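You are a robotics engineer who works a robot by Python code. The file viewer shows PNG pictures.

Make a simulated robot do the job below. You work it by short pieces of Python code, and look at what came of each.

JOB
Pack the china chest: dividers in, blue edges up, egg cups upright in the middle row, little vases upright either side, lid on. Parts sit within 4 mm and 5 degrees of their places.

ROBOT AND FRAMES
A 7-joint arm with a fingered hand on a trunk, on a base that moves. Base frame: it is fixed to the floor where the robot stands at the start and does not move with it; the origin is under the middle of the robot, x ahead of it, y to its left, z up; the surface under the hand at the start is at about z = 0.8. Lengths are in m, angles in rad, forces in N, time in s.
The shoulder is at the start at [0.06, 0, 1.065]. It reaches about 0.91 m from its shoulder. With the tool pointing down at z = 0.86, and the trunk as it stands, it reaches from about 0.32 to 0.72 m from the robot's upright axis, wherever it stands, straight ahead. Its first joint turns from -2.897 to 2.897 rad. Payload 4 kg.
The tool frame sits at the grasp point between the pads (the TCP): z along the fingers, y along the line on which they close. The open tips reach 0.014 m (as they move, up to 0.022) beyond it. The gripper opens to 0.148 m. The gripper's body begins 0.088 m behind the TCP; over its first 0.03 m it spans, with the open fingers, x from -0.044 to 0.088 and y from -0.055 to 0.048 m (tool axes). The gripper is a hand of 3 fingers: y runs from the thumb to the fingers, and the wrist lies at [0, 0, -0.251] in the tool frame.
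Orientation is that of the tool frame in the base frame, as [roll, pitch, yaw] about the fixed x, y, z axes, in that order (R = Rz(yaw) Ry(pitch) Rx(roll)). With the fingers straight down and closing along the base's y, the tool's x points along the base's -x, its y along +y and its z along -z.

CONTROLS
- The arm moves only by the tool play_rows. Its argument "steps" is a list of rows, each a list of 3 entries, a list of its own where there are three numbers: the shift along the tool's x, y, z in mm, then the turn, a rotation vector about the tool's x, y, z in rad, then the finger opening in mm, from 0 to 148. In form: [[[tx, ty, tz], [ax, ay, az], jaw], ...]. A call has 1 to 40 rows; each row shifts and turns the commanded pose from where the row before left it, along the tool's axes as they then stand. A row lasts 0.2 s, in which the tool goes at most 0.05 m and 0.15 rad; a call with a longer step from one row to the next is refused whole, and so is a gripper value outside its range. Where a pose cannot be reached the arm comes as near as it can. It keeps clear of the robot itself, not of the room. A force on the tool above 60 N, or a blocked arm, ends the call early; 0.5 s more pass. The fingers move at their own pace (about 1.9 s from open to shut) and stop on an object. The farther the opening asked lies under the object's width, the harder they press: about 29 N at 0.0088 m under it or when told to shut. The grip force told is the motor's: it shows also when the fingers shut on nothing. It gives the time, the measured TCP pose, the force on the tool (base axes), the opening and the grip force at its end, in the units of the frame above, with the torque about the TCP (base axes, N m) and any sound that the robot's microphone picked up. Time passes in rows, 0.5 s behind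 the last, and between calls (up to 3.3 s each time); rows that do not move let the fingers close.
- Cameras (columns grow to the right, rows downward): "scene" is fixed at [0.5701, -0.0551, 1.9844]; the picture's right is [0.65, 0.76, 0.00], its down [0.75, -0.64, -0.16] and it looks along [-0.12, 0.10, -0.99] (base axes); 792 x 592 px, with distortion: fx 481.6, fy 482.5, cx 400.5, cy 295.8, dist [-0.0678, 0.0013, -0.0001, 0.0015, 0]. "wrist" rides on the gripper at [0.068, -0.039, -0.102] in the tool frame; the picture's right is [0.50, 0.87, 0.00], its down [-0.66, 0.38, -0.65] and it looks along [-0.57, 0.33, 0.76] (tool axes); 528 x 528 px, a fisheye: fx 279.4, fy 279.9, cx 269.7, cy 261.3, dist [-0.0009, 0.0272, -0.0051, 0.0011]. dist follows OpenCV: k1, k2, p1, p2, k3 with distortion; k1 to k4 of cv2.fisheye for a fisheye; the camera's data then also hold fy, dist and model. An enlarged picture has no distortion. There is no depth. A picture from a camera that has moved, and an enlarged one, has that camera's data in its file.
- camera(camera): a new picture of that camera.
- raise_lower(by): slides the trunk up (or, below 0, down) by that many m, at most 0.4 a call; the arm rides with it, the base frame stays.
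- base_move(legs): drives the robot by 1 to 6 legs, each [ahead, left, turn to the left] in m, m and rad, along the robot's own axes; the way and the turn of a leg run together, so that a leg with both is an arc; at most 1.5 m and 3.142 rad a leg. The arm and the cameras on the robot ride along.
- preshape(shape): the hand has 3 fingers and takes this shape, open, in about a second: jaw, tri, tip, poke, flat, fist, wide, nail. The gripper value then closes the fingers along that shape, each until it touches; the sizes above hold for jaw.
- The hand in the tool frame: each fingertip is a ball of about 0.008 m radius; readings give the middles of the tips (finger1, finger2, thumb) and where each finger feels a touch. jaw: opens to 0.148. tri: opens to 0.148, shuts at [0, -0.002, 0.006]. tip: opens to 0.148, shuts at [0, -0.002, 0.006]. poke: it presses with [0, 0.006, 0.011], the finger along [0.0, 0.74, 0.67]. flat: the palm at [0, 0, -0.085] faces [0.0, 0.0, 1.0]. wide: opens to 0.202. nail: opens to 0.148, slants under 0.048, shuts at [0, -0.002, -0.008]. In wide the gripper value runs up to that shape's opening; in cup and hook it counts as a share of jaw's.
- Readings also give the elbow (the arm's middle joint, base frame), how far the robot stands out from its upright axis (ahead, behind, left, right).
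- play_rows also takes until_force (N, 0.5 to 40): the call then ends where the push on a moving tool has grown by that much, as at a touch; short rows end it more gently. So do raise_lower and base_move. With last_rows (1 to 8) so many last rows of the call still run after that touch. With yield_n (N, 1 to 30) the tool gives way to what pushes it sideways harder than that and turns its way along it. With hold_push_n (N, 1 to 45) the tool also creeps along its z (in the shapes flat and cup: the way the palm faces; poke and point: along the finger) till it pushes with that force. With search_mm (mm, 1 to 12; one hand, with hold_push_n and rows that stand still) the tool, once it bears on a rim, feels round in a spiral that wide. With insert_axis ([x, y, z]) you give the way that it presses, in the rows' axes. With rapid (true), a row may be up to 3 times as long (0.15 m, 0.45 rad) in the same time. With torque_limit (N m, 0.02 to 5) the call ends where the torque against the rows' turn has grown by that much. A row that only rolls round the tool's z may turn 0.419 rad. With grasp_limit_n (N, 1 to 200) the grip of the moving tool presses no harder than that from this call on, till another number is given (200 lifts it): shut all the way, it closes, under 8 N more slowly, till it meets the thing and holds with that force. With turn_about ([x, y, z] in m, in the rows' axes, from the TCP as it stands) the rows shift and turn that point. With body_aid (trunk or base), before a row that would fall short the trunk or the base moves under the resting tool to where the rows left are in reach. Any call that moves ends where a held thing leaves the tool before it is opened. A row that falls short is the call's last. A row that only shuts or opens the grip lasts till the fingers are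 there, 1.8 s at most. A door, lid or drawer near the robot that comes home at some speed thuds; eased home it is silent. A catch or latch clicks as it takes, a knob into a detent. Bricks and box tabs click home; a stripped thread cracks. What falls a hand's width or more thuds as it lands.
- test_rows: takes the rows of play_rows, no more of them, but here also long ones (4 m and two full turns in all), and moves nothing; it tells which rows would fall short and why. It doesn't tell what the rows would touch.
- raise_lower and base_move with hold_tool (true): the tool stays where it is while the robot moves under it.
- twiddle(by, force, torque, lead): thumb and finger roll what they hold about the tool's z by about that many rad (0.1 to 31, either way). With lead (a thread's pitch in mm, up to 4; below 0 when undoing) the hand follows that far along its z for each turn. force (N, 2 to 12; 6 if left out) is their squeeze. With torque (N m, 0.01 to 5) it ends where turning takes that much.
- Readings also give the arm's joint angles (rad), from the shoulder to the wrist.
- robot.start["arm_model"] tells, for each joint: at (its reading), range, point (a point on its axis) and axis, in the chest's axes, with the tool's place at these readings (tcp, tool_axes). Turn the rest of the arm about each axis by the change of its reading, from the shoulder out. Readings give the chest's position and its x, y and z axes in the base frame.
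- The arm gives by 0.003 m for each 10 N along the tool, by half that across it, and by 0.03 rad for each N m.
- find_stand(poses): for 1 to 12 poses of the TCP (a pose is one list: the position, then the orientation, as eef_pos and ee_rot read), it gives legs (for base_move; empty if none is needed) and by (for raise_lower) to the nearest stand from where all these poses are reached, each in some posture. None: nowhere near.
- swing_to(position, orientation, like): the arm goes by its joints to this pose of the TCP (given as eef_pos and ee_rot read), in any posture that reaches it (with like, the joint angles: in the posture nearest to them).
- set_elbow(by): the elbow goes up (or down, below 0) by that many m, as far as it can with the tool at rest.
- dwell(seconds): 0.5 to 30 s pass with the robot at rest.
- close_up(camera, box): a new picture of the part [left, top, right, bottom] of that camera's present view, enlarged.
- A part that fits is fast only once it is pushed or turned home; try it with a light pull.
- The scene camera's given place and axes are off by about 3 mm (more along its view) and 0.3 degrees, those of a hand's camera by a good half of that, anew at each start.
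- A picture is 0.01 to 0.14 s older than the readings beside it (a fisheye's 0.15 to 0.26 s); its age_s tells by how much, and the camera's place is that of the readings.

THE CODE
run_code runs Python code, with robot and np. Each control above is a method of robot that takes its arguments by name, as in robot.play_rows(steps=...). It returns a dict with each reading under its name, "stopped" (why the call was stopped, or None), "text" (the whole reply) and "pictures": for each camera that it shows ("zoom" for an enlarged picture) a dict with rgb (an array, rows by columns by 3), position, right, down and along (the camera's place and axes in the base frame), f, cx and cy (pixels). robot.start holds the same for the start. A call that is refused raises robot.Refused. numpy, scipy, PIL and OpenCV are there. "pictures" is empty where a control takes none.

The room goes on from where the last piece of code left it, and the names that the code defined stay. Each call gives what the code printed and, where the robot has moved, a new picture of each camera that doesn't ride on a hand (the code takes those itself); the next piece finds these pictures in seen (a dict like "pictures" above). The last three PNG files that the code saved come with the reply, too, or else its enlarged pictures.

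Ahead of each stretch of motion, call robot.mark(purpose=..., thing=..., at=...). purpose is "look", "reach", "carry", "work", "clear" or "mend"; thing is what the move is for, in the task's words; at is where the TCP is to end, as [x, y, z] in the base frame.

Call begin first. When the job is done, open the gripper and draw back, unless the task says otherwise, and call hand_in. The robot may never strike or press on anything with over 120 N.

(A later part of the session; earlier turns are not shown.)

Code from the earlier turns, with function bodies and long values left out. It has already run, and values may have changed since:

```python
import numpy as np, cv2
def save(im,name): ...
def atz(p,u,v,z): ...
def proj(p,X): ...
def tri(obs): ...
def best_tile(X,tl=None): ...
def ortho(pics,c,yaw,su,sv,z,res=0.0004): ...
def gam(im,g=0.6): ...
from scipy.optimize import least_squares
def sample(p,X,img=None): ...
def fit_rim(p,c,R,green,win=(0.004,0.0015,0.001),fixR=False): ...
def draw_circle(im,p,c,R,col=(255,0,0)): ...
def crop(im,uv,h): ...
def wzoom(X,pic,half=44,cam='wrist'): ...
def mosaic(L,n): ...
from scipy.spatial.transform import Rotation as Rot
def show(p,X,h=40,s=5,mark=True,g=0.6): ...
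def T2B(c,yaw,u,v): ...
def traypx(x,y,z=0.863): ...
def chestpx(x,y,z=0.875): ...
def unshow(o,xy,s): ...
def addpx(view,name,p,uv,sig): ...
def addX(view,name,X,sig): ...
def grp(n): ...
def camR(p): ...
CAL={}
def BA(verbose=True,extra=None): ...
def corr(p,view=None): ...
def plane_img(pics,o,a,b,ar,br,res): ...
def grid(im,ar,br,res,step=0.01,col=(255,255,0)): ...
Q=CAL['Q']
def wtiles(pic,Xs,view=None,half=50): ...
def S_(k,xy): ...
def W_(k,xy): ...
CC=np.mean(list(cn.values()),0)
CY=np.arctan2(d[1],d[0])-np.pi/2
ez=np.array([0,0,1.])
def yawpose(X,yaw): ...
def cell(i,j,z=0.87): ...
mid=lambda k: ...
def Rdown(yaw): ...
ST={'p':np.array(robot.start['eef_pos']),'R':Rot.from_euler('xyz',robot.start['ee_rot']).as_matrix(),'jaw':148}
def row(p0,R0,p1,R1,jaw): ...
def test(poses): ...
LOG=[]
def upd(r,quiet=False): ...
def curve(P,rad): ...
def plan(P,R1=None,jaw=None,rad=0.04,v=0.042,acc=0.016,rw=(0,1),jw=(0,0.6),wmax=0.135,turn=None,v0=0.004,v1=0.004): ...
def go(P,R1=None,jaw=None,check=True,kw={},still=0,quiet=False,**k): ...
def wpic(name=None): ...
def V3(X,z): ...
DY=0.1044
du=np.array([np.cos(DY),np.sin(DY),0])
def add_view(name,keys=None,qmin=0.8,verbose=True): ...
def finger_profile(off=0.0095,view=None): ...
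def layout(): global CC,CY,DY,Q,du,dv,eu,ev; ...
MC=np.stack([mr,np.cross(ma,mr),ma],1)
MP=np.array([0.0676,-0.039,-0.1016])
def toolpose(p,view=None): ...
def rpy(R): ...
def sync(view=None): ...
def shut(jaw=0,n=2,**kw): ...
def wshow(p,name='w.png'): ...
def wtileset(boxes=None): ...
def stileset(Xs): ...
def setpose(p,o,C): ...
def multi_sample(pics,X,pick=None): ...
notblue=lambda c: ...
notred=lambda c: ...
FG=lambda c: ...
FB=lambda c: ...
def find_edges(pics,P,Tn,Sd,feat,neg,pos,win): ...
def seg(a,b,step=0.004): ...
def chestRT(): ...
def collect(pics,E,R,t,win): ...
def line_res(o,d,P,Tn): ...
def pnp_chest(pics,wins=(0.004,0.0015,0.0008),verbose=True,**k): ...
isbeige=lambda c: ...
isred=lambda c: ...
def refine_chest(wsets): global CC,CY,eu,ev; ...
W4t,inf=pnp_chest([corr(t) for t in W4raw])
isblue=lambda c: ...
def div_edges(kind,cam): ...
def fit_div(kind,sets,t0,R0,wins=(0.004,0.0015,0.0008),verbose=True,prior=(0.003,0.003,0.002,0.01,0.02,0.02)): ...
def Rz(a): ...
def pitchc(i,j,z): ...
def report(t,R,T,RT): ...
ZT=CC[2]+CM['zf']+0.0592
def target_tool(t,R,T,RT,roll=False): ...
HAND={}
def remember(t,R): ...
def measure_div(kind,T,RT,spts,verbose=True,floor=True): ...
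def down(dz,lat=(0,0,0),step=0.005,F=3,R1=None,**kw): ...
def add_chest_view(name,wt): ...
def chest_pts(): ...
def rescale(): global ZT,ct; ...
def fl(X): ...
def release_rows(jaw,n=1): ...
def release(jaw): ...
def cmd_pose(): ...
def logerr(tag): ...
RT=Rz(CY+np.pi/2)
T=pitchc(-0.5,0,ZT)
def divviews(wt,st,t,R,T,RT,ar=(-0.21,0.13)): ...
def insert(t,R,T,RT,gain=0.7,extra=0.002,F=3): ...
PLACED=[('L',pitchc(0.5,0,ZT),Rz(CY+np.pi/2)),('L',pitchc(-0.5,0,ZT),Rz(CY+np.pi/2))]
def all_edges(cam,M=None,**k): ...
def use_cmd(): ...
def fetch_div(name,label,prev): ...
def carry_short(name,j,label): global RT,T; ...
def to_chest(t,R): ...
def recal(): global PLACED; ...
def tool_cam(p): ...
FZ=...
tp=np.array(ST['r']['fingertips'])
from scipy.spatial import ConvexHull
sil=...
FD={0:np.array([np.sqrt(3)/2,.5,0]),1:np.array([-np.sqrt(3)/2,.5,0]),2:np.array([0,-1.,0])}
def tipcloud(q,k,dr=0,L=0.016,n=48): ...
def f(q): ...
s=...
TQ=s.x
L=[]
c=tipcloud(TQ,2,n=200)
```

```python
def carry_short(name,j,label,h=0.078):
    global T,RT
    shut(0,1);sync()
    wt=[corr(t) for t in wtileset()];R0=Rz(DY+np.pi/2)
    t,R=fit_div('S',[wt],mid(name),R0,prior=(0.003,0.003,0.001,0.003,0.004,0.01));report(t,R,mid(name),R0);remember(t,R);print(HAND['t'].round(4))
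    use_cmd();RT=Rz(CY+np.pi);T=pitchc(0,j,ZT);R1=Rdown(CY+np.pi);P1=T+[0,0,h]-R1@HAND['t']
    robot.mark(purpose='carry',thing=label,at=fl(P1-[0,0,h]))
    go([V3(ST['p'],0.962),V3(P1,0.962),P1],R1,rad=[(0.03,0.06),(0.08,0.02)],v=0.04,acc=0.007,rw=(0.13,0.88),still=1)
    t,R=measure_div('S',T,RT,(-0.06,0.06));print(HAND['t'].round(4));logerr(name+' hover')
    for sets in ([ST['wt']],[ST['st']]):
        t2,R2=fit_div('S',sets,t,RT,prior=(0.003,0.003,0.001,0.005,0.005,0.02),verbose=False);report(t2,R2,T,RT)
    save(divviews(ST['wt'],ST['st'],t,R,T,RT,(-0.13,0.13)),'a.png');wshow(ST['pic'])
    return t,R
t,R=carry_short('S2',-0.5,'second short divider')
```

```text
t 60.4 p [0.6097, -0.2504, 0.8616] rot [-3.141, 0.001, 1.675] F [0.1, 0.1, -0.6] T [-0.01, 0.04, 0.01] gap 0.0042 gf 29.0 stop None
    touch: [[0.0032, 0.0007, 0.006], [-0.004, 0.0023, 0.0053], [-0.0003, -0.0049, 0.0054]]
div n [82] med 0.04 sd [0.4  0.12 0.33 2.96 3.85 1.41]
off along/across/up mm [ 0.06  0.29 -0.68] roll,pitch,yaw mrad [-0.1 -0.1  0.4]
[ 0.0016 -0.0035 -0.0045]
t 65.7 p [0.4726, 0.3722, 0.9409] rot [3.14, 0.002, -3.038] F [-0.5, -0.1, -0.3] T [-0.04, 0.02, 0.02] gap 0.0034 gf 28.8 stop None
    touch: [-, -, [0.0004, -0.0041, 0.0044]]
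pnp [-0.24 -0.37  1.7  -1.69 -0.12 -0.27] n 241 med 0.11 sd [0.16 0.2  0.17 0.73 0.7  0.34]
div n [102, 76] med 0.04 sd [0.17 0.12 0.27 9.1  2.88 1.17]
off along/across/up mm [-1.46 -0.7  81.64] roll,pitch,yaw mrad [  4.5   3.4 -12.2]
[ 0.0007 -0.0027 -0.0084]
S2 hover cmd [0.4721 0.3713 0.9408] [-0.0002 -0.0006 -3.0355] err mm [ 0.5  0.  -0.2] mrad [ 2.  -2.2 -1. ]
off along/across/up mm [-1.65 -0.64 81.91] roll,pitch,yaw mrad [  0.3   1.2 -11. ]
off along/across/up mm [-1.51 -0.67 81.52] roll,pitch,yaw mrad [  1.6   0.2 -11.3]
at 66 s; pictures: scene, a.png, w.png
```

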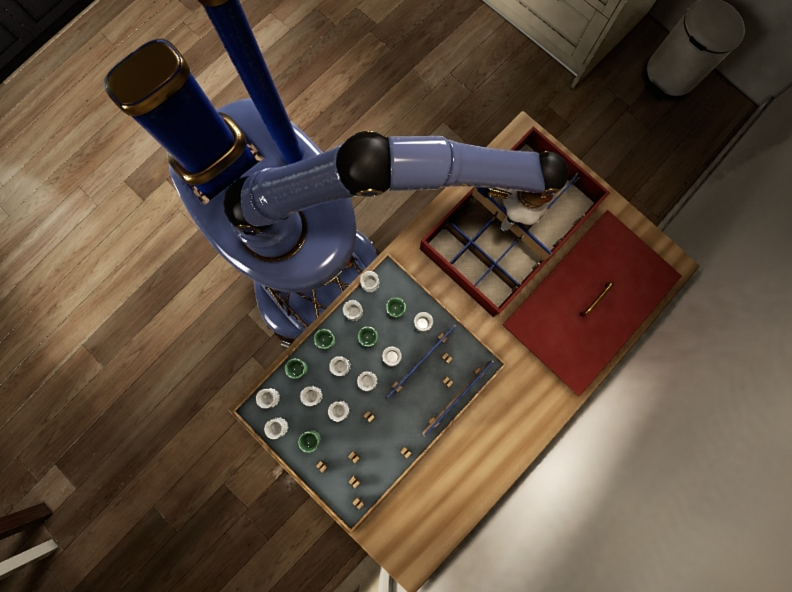

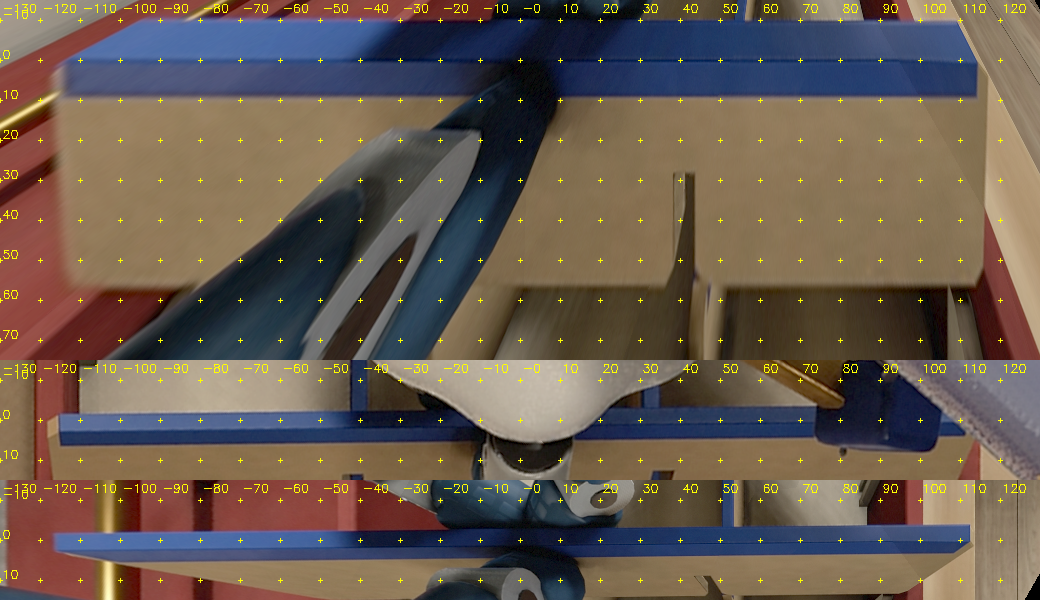

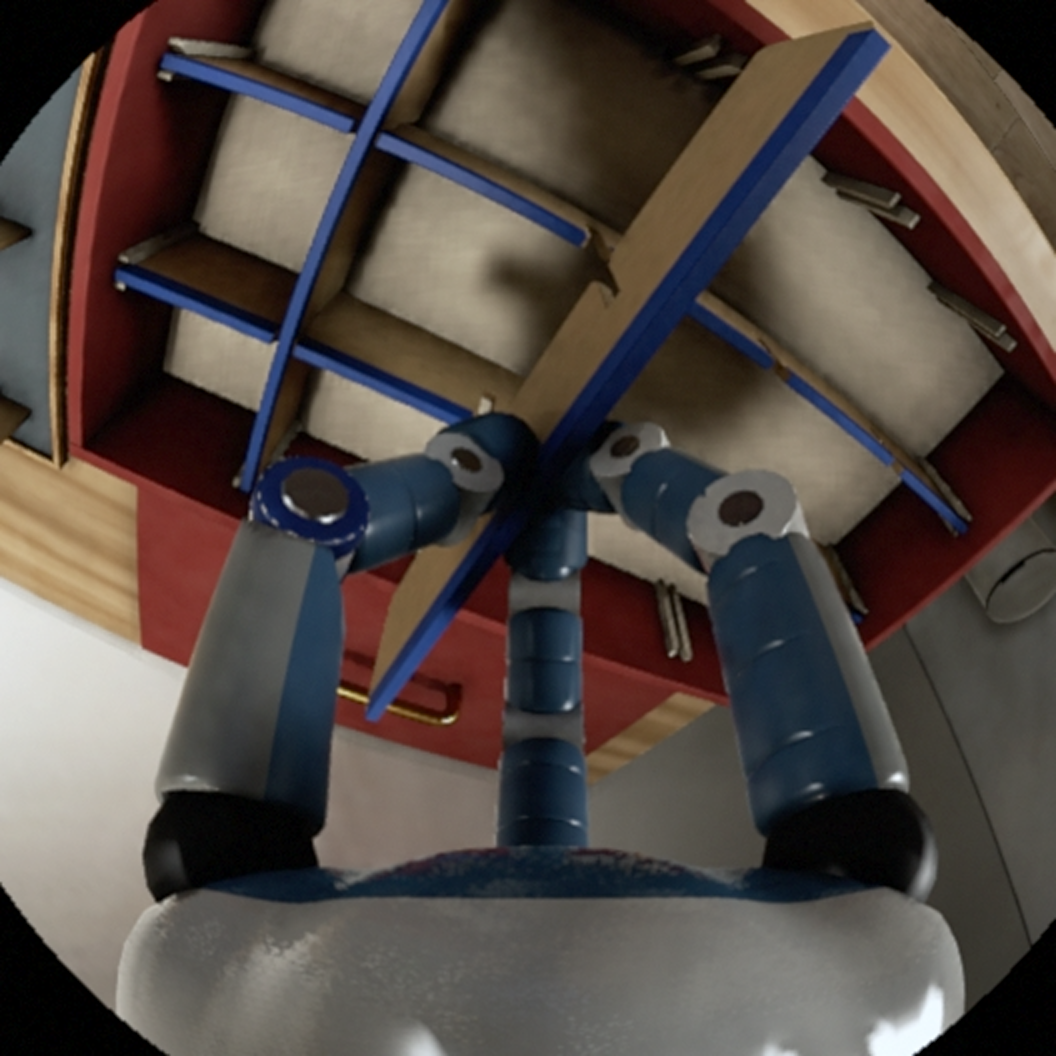

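```python
r=insert(t+RT[:,1]*-0.0003,R,T,RT,gain=1.0,F=4,extra=0.001)
t,R=measure_div('S',T,RT,(-0.06,0.06));print(HAND['t'].round(4));wshow(ST['pic'])
```

```text
t 69.8 p [0.4705, 0.3706, 0.8603] rot [-3.138, -0.003, -3.03] F [0.5, -1.2, 2.0] T [-0.05, -0.02, -0.03] gap 0.0038 gf 28.6 stop stopped in row 17: the force on the tool changed by as much as was asked; the commanded pose now lies on the row's line, as far along as the tool got
    touch: [-, -, [-0.0004, -0.0037, 0.0055]]
pnp [ 0.27  0.28  0.35 -0.19  0.76  0.64] n 269 med 0.11 sd [0.1  0.15 0.12 0.68 0.61 0.43]
div n [88, 56] med 0.04 sd [ 0.23  0.14  0.32 10.92  3.51  1.47]
off along/across/up mm [ 0.01 -0.22  1.02] roll,pitch,yaw mrad [19.6 -5.5 -1.1]
[ 0.0005 -0.0018 -0.0072]
at 70 s; pictures: scene, w.png
```

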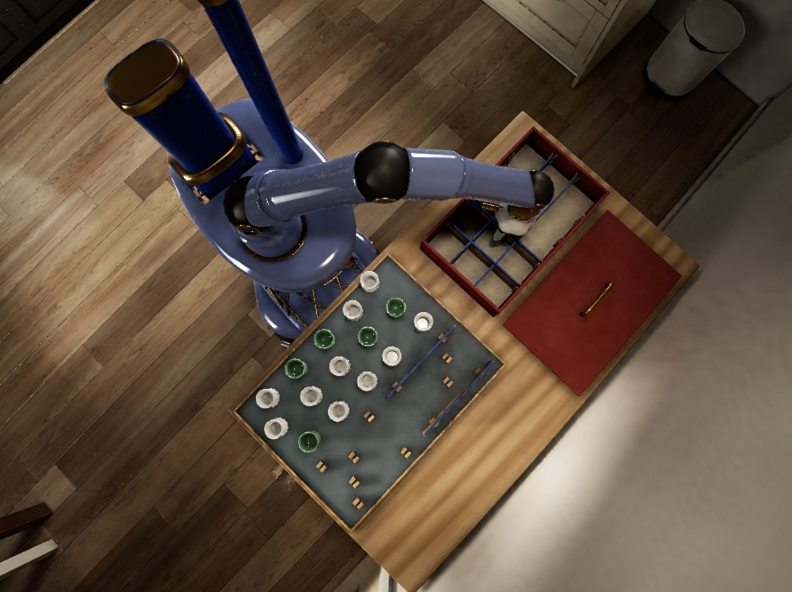

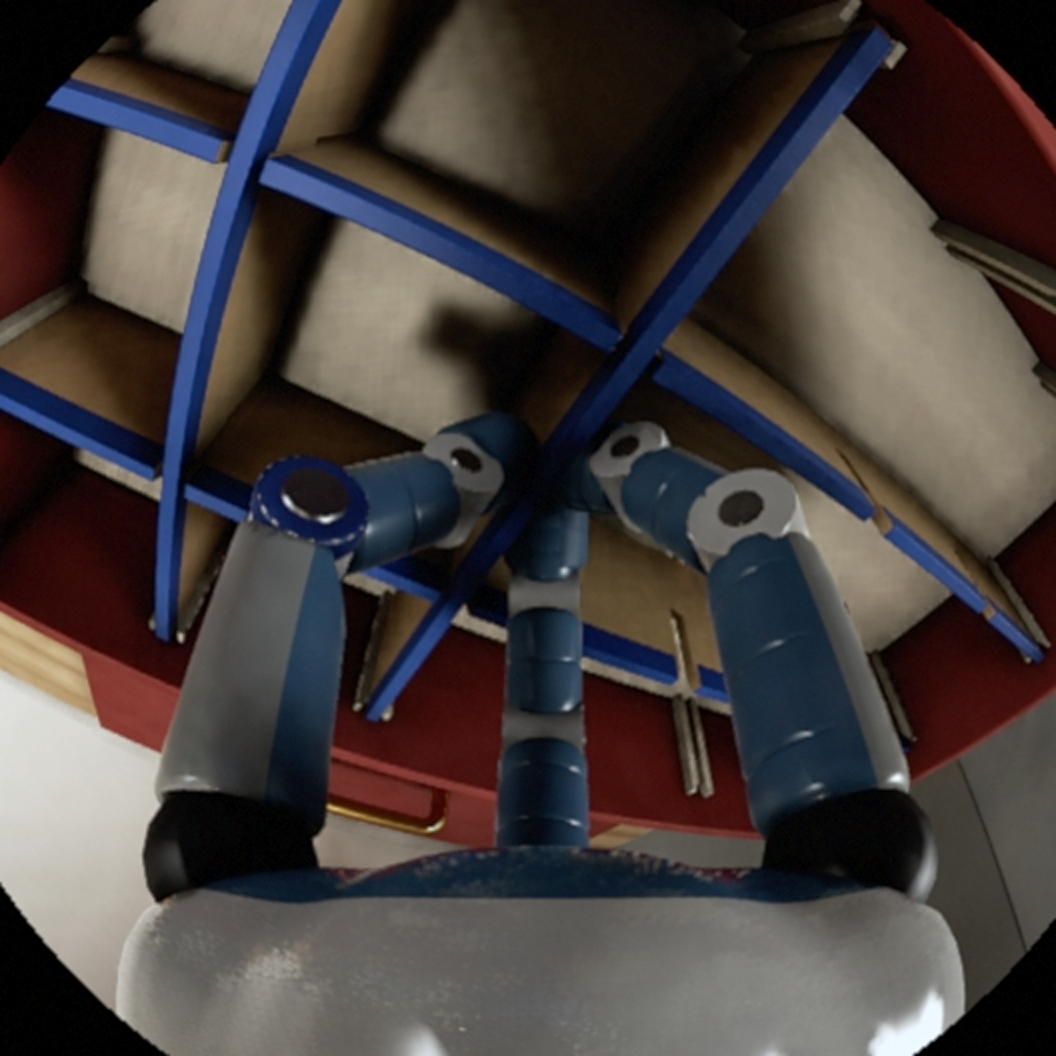

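```python
add_chest_view('W9',ST['wt']);PLACED.append(('S',T.copy(),RT.copy()))
def fetch_div(name,label,prev,zg=0.8635):
    robot.mark(purpose='clear',thing=prev,at=fl(ST['p']+ez*0.06))
    release(17);use_cmd()
    g=V3(mid(name)+du*0.0024,zg)
    robot.mark(purpose='reach',thing=label,at=fl(g))
    go([V3(ST['p']+ST['R'][:,1]*0.002,0.94),V3(g,0.94),g],DY+np.pi/2,30,rad=[(0.04,0.08),(0.08,0.035)],v=0.042,acc=0.008,rw=(0.14,0.8),jw=(0.12,0.4))
    p=sync();logerr(name);return p
p=fetch_div('S3','third short divider','second short divider');wshow(p)
```

```text
t 71.3 p [0.4703, 0.3702, 0.8602] rot [-3.138, -0.003, -3.03] F [-0.2, -0.7, -0.2] T [0.0, -0.03, 0.02] gap 0.0182 gf 0.2 stop None
t 75.9 p [0.7029, 0.0166, 0.8632] rot [-3.141, 0.004, 1.681] F [-0.1, 1.1, 0.1] T [-0.01, -0.01, -0.02] gap 0.0291 gf 0.0 stop None
S3 cmd [0.7021 0.0175 0.8636] [0.0015 0.0014 1.6775] err mm [ 0.9 -1.2 -0.5] mrad [-1.   0.2  3. ]
at 76 s; pictures: scene, w.png
```

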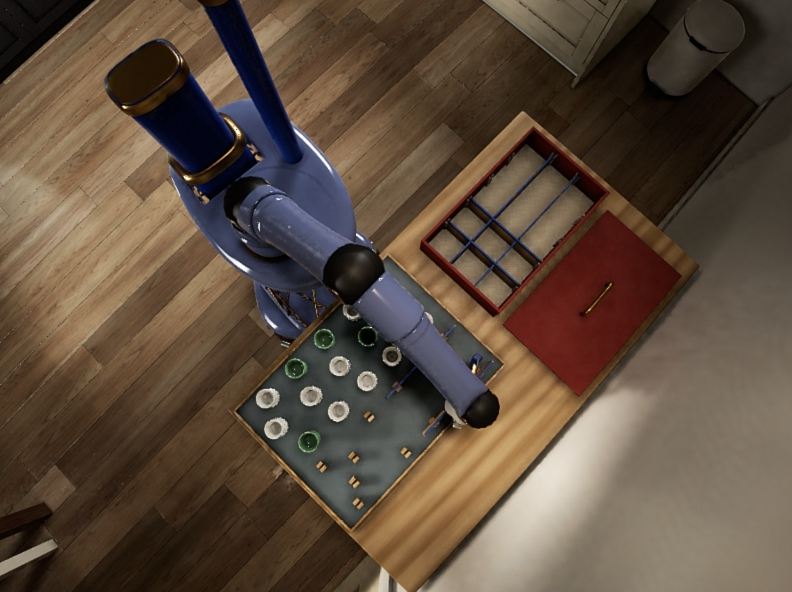

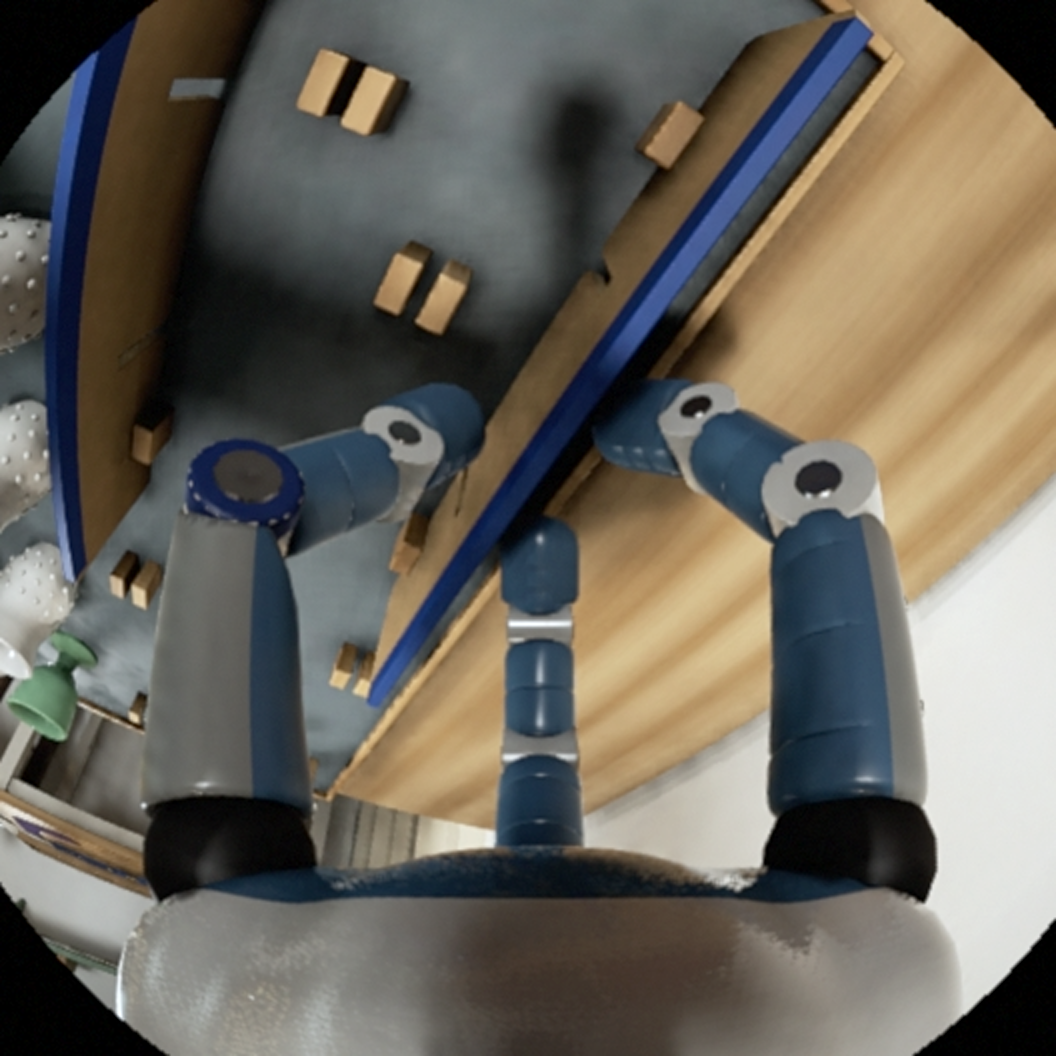

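```python
t,R=carry_short('S3',0.5,'third short divider')
```

```text
t 77.4 p [0.7028, 0.0165, 0.8634] rot [-3.141, 0.004, 1.681] F [0.8, 0.7, 0.1] T [-0.01, 0.0, 0.01] gap 0.0037 gf 29.3 stop None
    touch: [[0.0027, 0.0011, 0.006], -, [-0.0003, -0.0062, 0.0062]]
div n [93] med 0.04 sd [0.47 0.2  0.62 3.21 3.82 1.39]
off along/across/up mm [-0.09  0.78 -1.14] roll,pitch,yaw mrad [-0.7  0.2  0.5]
[ 0.0018 -0.0044 -0.0031]
t 82.2 p [0.4642, 0.4512, 0.9403] rot [-3.141, 0.003, -3.038] F [-0.3, -0.7, -0.1] T [0.0, -0.03, 0.03] gap 0.0045 gf 29.3 stop None
    touch: [-, -, [0.0005, -0.0048, 0.0045]]
pnp [ 0.97 -0.27  0.29 -1.43  2.29  0.57] n 264 med 0.12 sd [0.15 0.17 0.11 0.6  0.71 0.33]
div n [103, 80] med 0.04 sd [ 0.17  0.12  0.24 10.53  2.7   1.16]
off along/across/up mm [-0.91 -0.75 80.71] roll,pitch,yaw mrad [ 16.4  -8.8 -16.9]
[ 0.0006 -0.0037 -0.0055]
S3 hover cmd [0.4633 0.4518 0.9422] [-0.0001  0.001  -3.0361] err mm [-0.   0.1  0.4] mrad [ 1.1 -3.5 -1.1]
off along/across/up mm [-0.52 -0.77 80.61] roll,pitch,yaw mrad [  3.3  -4.4 -18.2]
off along/across/up mm [-0.86 -0.58 80.8 ] roll,pitch,yaw mrad [  2.3  -0.3 -21.1]
at 82 s; pictures: scene, a.png, w.png
```

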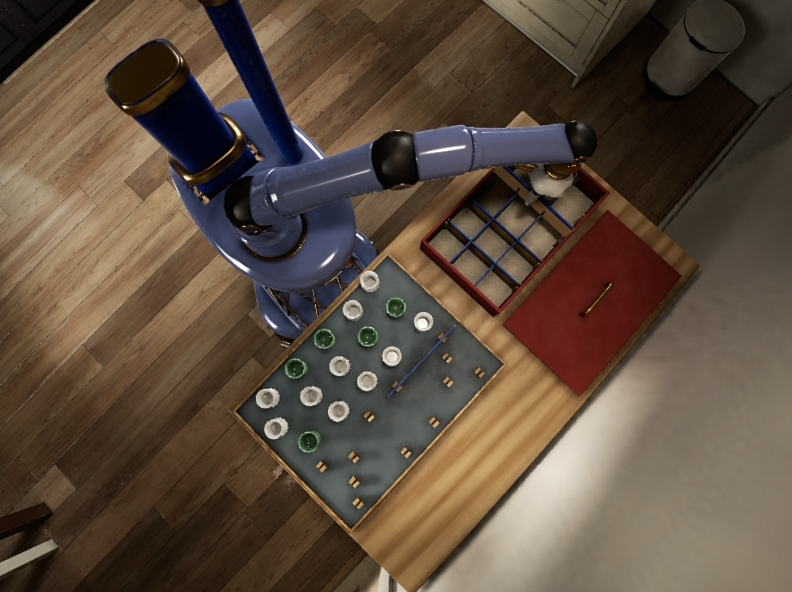

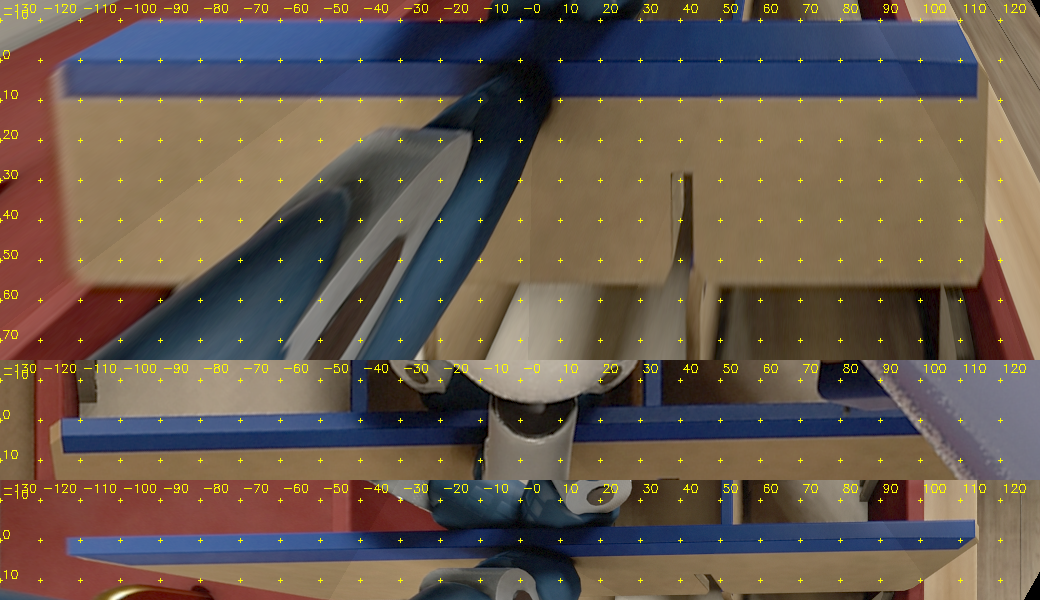

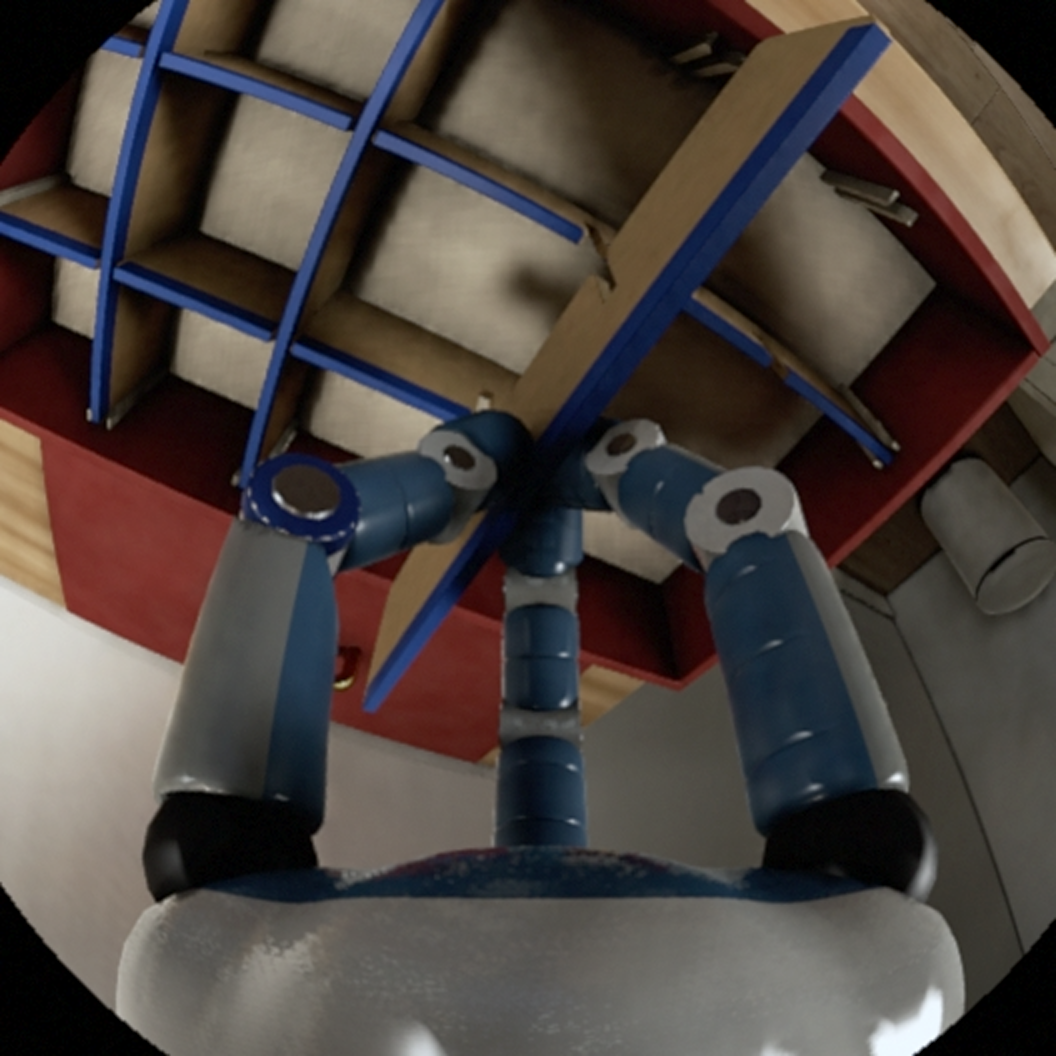

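```python
R=RT@Rot.from_rotvec([0,-0.005,-0.020]).as_matrix()
r=insert(t,R,T,RT,gain=1.0,F=4,extra=0.001)
t,R=measure_div('S',T,RT,(-0.06,0.06));print(HAND['t'].round(4));wshow(ST['pic'])
```

```text
t 86.0 p [0.4643, 0.4504, 0.8604] rot [-3.14, 0.005, -3.017] F [-0.5, -0.3, 1.6] T [-0.05, -0.02, -0.01] gap 0.0047 gf 29.4 stop None
    touch: [-, -, [0.0003, -0.0044, 0.0048]]
pnp [0.5  0.18 1.03 0.76 3.87 0.65] n 246 med 0.04 sd [0.1  0.15 0.1  0.7  0.73 0.49]
div n [91, 58] med 0.13 sd [ 0.25  0.16  0.34 10.11  3.69  1.58]
off along/across/up mm [-0.5   0.47  1.57] roll,pitch,yaw mrad [23.4 -9.1  2.5]
[ 0.0009 -0.003  -0.0069]
at 86 s; pictures: scene, w.png
```

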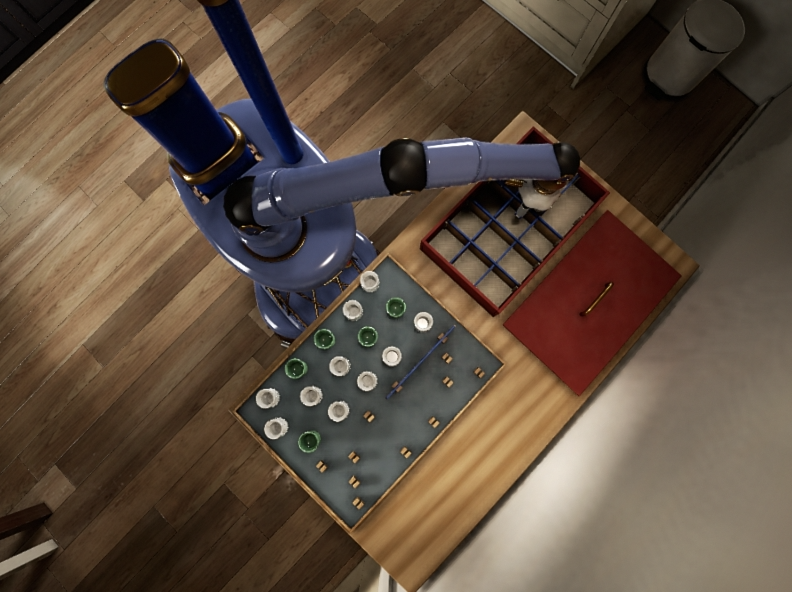

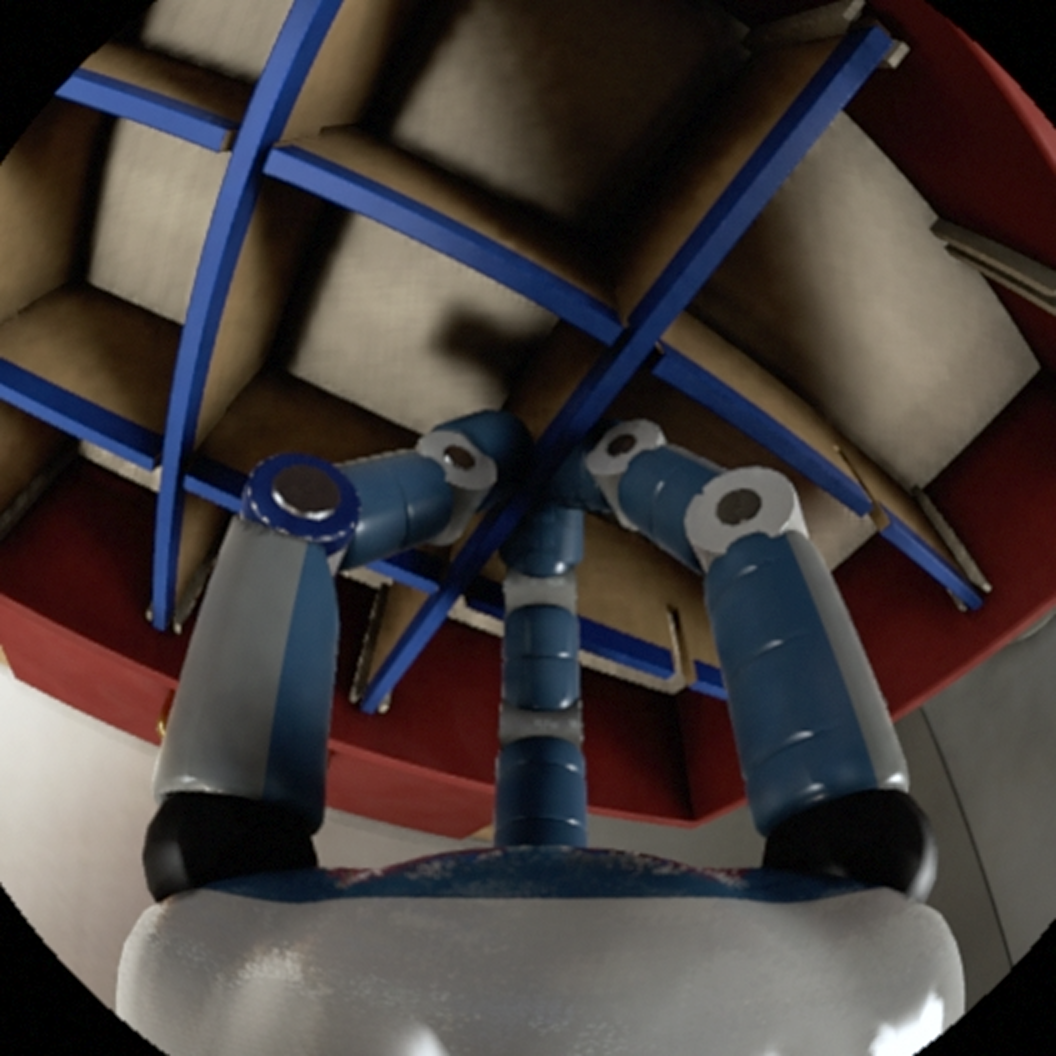

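```python
PLACED.append(('S',T.copy(),RT.copy()))
p=fetch_div('S1','last short divider','third short divider');wshow(p)
sA=stileset([pitchc(0,j,ZT) for j in (-2,0,2)]+[pitchc(1,2,ZT),pitchc(-1,-2,ZT),pitchc(1,-1,ZT),pitchc(-1,1,ZT)])
save(gam(ortho(sA,CC,CY,0.28,0.44,ZT,0.0004)),'s.png')
```

```text
t 87.5 p [0.4638, 0.4511, 0.8619] rot [-3.14, 0.003, -3.017] F [-0.5, 0.3, 0.0] T [0.02, 0.03, -0.01] gap 0.016 gf 0.2 stop None
t 92.4 p [0.5828, 0.0045, 0.864] rot [-3.141, -0.003, 1.679] F [0.3, 0.4, -0.1] T [-0.03, 0.02, 0.01] gap 0.0299 gf 0.0 stop None
S1 cmd [0.5818 0.0052 0.8635] [-0.001  -0.0004  1.6776] err mm [ 0.4 -0.3  0.3] mrad [1.2 1.9 0.7]
at 92 s; pictures: scene, w.png, s.png
```

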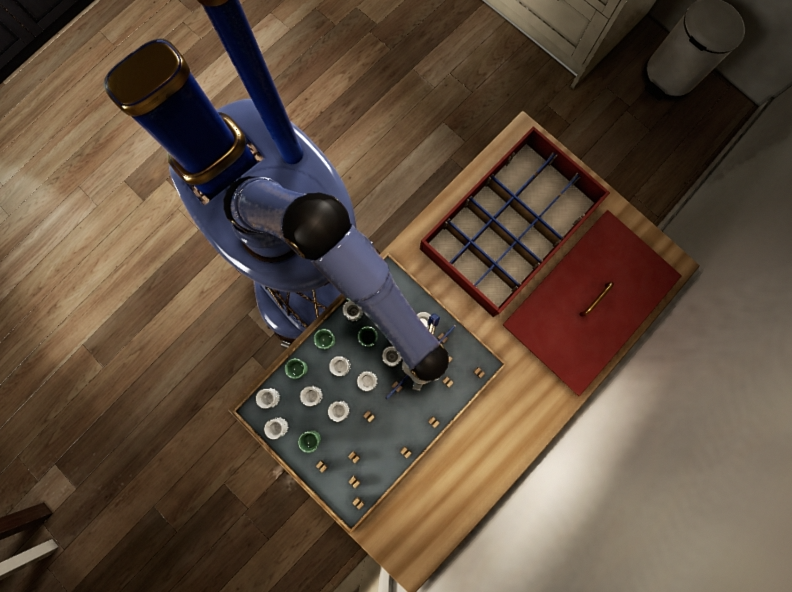

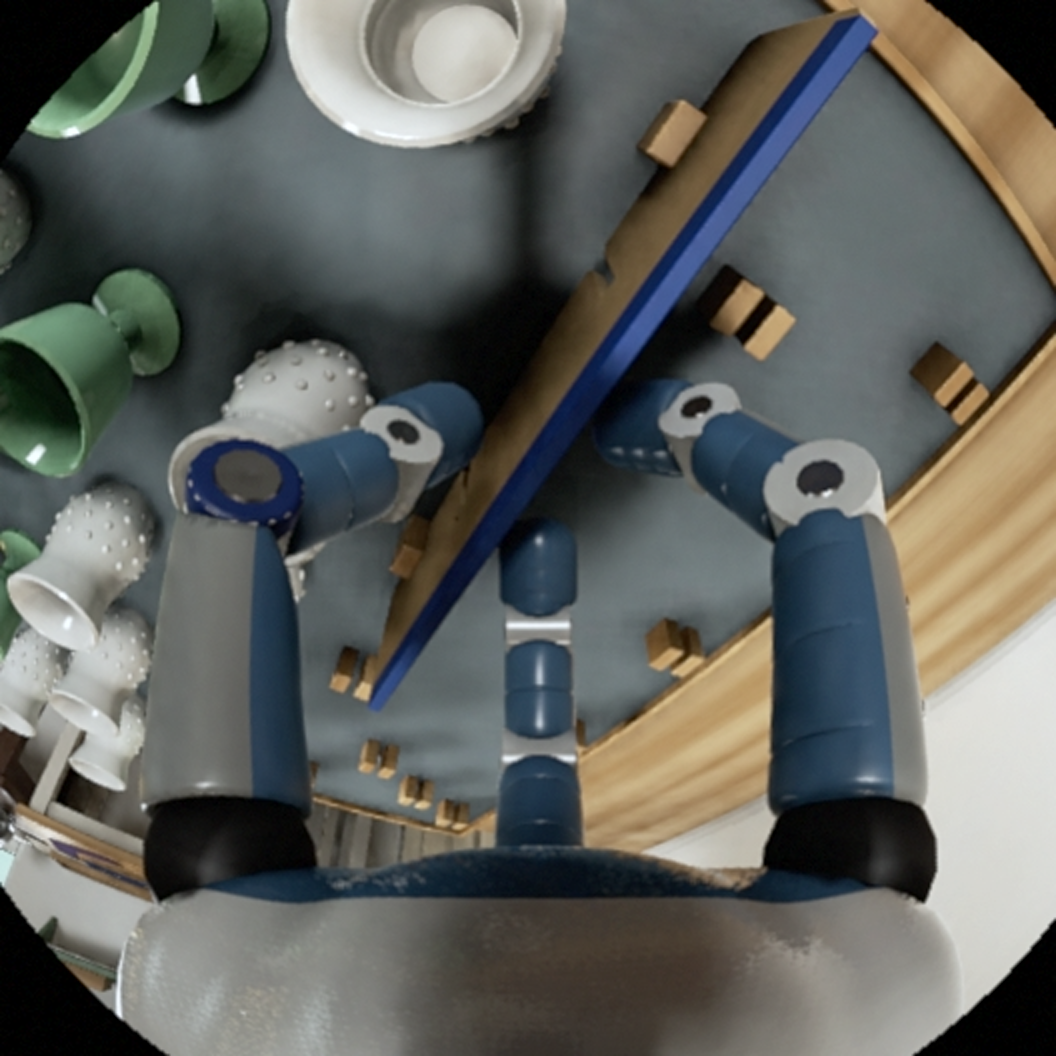

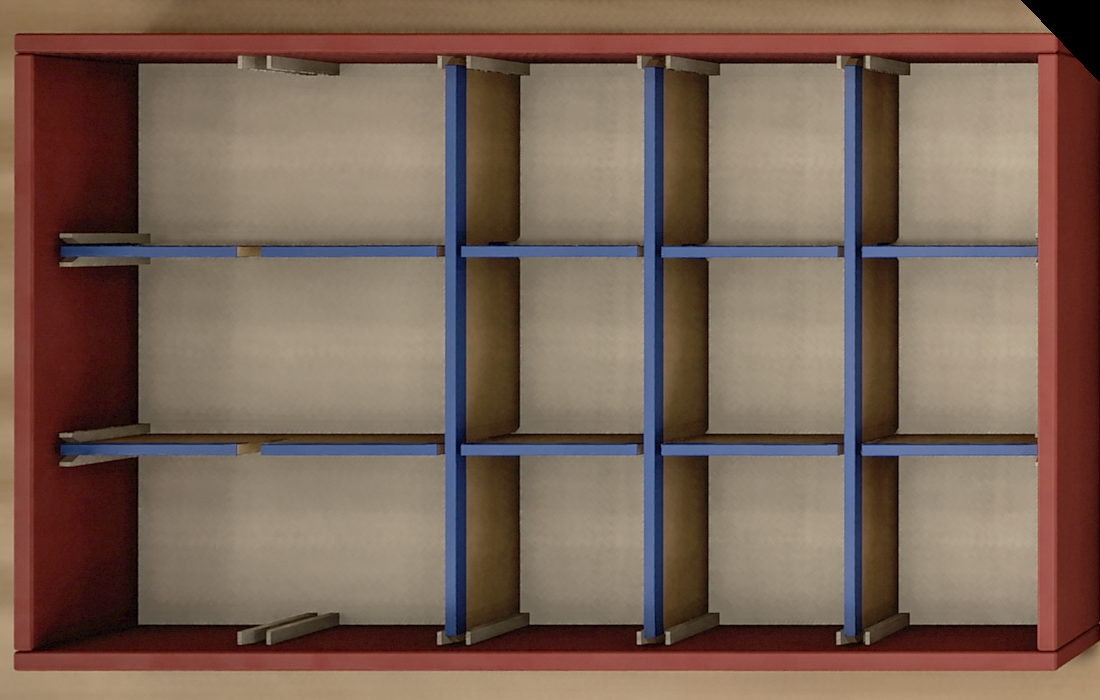

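```python
use_cmd();base=np.array([0.06,-0.06,0])
def test_from(b,X,yaw):
    Xs=np.array(X)-(np.r_[b,0]-base)
    return test([(V3(Xs,0.96),yaw),(Xs,yaw)])['text'].split('\n')[0][:150]
for b in ([0.043,0.115],):
    for n,X in [('v1',Q['v1']),('v2',Q['v2']),('g5',Q['g5']),('v10',Q['v10']),('c12',pitchc(1,2,0.88)),('c-1-2',pitchc(-1,-2,0.88)),('slot',pitchc(0,1.5,0.86))]:
        for y in (1.68,2.7,3.25): print(b,n,y,test_from(b,V3(X,0.872),y))
# lid handle from the views taken so far
hz=[setpose(t_,W4t[0]['position'],camR(W4t[0])) for t_ in W4t]
print(Q['lidNR'])
```

```text
[0.043, 0.115] v1 1.68 every row is in reach
[0.043, 0.115] v1 2.7 every row is in reach
[0.043, 0.115] v1 3.25 every row is in reach
[0.043, 0.115] v2 1.68 every row is in reach
[0.043, 0.115] v2 2.7 every row is in reach
[0.043, 0.115] v2 3.25 every row is in reach
[0.043, 0.115] g5 1.68 every row is in reach
[0.043, 0.115] g5 2.7 every row is in reach
[0.043, 0.115] g5 3.25 every row is in reach
[0.043, 0.115] v10 1.68 every row is in reach
[0.043, 0.115] v10 2.7 every row is in reach
[0.043, 0.115] v10 3.25 every row is in reach
[0.043, 0.115] c12 1.68 every row is in reach
[0.043, 0.115] c12 2.7 every row is in reach
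[0.043, 0.115] c12 3.25 every row is in reach
[0.043, 0.115] c-1-2 1.68 every row is in reach
[0.043, 0.115] c-1-2 2.7 every row is in reach
[0.043, 0.115] c-1-2 3.25 every row is in reach
[0.043, 0.115] slot 1.68 every row is in reach
[0.043, 0.115] slot 2.7 every row is in reach
[0.043, 0.115] slot 3.25 every row is in reach
[0.64263762 0.21965544 0.81159909]
at 92 s; pictures: scene
```

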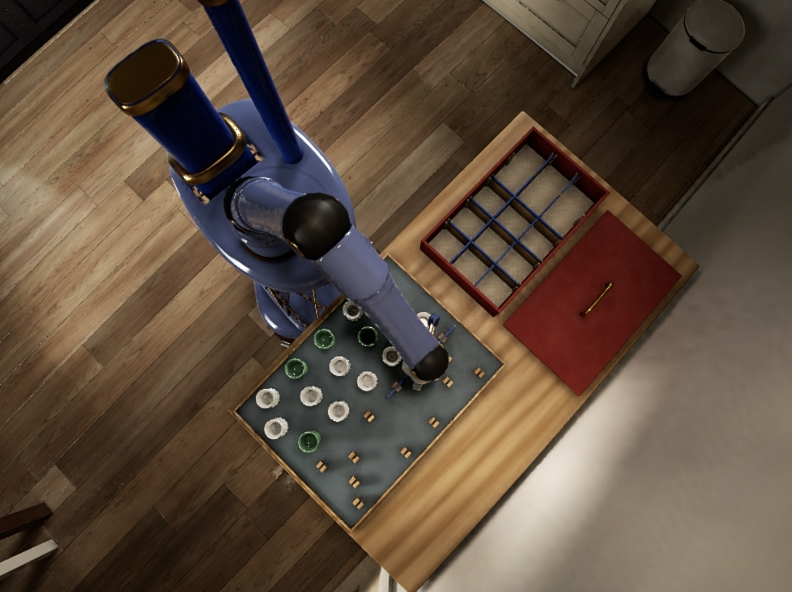

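```python
name='S1';shut(0,1);sync()
wt=[corr(t_) for t_ in wtileset()];R0=Rz(DY+np.pi/2)
t,R=fit_div('S',[wt],mid(name),R0,prior=(0.003,0.003,0.001,0.003,0.004,0.01));report(t,R,mid(name),R0);remember(t,R);print(HAND['t'].round(4))
HAND['t']+=np.array([-0.001,0.0007,-0.0015])
use_cmd();RT=Rz(CY+np.pi);T=pitchc(0,1.5,ZT);R1=Rdown(CY+np.pi+0.008);h=0.078;P1=T+[0,0,h]-R1@HAND['t']
robot.mark(purpose='carry',thing='last short divider',at=fl(P1-[0,0,h]))
go([V3(ST['p'],0.962)],v=0.04,acc=0.01)
r=upd(robot.base_move(legs=[[-0.017,0.175,0]]));print(r['chest position'],r['robot x, y, heading'])
use_cmd();print(ST['p'],rpy(ST['R']))
go([V3(P1,0.962),P1],R1,rad=[(0.08,0.02)],v=0.04,acc=0.007,rw=(0,0.85),still=1)
t,R=measure_div('S',T,RT,(-0.06,0.06));print(HAND['t'].round(4));logerr(name+' hover')
for sets in ([ST['wt']],[ST['st']]):
    t2,R2=fit_div('S',sets,t,RT,prior=(0.003,0.003,0.001,0.005,0.005,0.02),verbose=False);report(t2,R2,T,RT)
save(divviews(ST['wt'],ST['st'],t,RT@Rot.from_rotvec(Rot.from_matrix(RT.T@R).as_rotvec()*[0,1,1]).as_matrix(),T,RT,(-0.13,0.13)),'a.png');wshow(ST['pic'])
```

```text
t 93.9 p [0.5829, 0.0046, 0.8636] rot [3.141, -0.003, 1.679] F [-0.3, -0.1, 0.5] T [0.01, 0.03, -0.01] gap 0.0039 gf 28.7 stop None
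    touch: [[0.0036, 0.001, 0.005], [-0.0044, 0.0, 0.0047], [-0.0006, -0.0042, 0.0061]]
div n [73] med 0.02 sd [0.48 0.21 0.67 2.97 3.85 1.43]
off along/across/up mm [ 1.09  0.94 -0.53] roll,pitch,yaw mrad [ 0.  -0.3  3.4]
[ 0.0015 -0.0036 -0.0035]
t 95.7 p [0.5828, 0.0042, 0.9602] rot [3.141, -0.003, 1.679] F [0.2, -1.0, -0.9] T [0.0, -0.02, -0.03] gap 0.0028 gf 29.3 stop None
    touch: [-, -, [0.0003, -0.0038, 0.0053]]
t 97.5 p [0.5666, 0.1788, 0.9618] rot [3.141, -0.003, 1.679] F [-0.1, -0.4, 0.7] T [0.04, 0.02, 0.0] gap 0.0028 gf 29.2 stop None
    touch: [-, -, [-0.0001, -0.0036, 0.0041]]
[0.0451, 0.1143, 1.0641] [0.0459, 0.1116, -0.003]
[0.56540006 0.17934831 0.9617724 ] [-0.0014 -0.0009  1.6785]
t 101.3 p [0.4547, 0.5298, 0.9399] rot [-3.141, -0.004, -3.029] F [0.7, 0.3, -0.4] T [-0.04, 0.0, 0.01] gap 0.0028 gf 29.6 stop None
    touch: [-, -, [-0.0002, -0.0035, 0.0051]]
pnp [ 0.71 -1.06  4.25 -1.18 -1.1  -0.3 ] n 258 med 0.13 sd [0.18 0.21 0.11 0.79 0.79 0.48]
div n [88, 98] med 0.05 sd [ 0.25  0.18  0.33 12.44  4.27  2.19]
off along/across/up mm [ 1.02 -2.82 75.41] roll,pitch,yaw mrad [86.  -3.4 14. ]
[ 0.0015 -0.0002 -0.0015]
S1 hover cmd [0.4542 0.5299 0.9404] [-0.0003  0.0005 -3.0272] err mm [-0.2  0.3  0.8] mrad [-0.4  6.8 -0.5]
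off along/across/up mm [-0.02  0.28 83.25] roll,pitch,yaw mrad [ 2.1 -0.7 12.5]
off along/across/up mm [ 0.5   0.07 80.17] roll,pitch,yaw mrad [47.2  0.1 11.6]
at 101 s; pictures: scene, a.png, w.png
```

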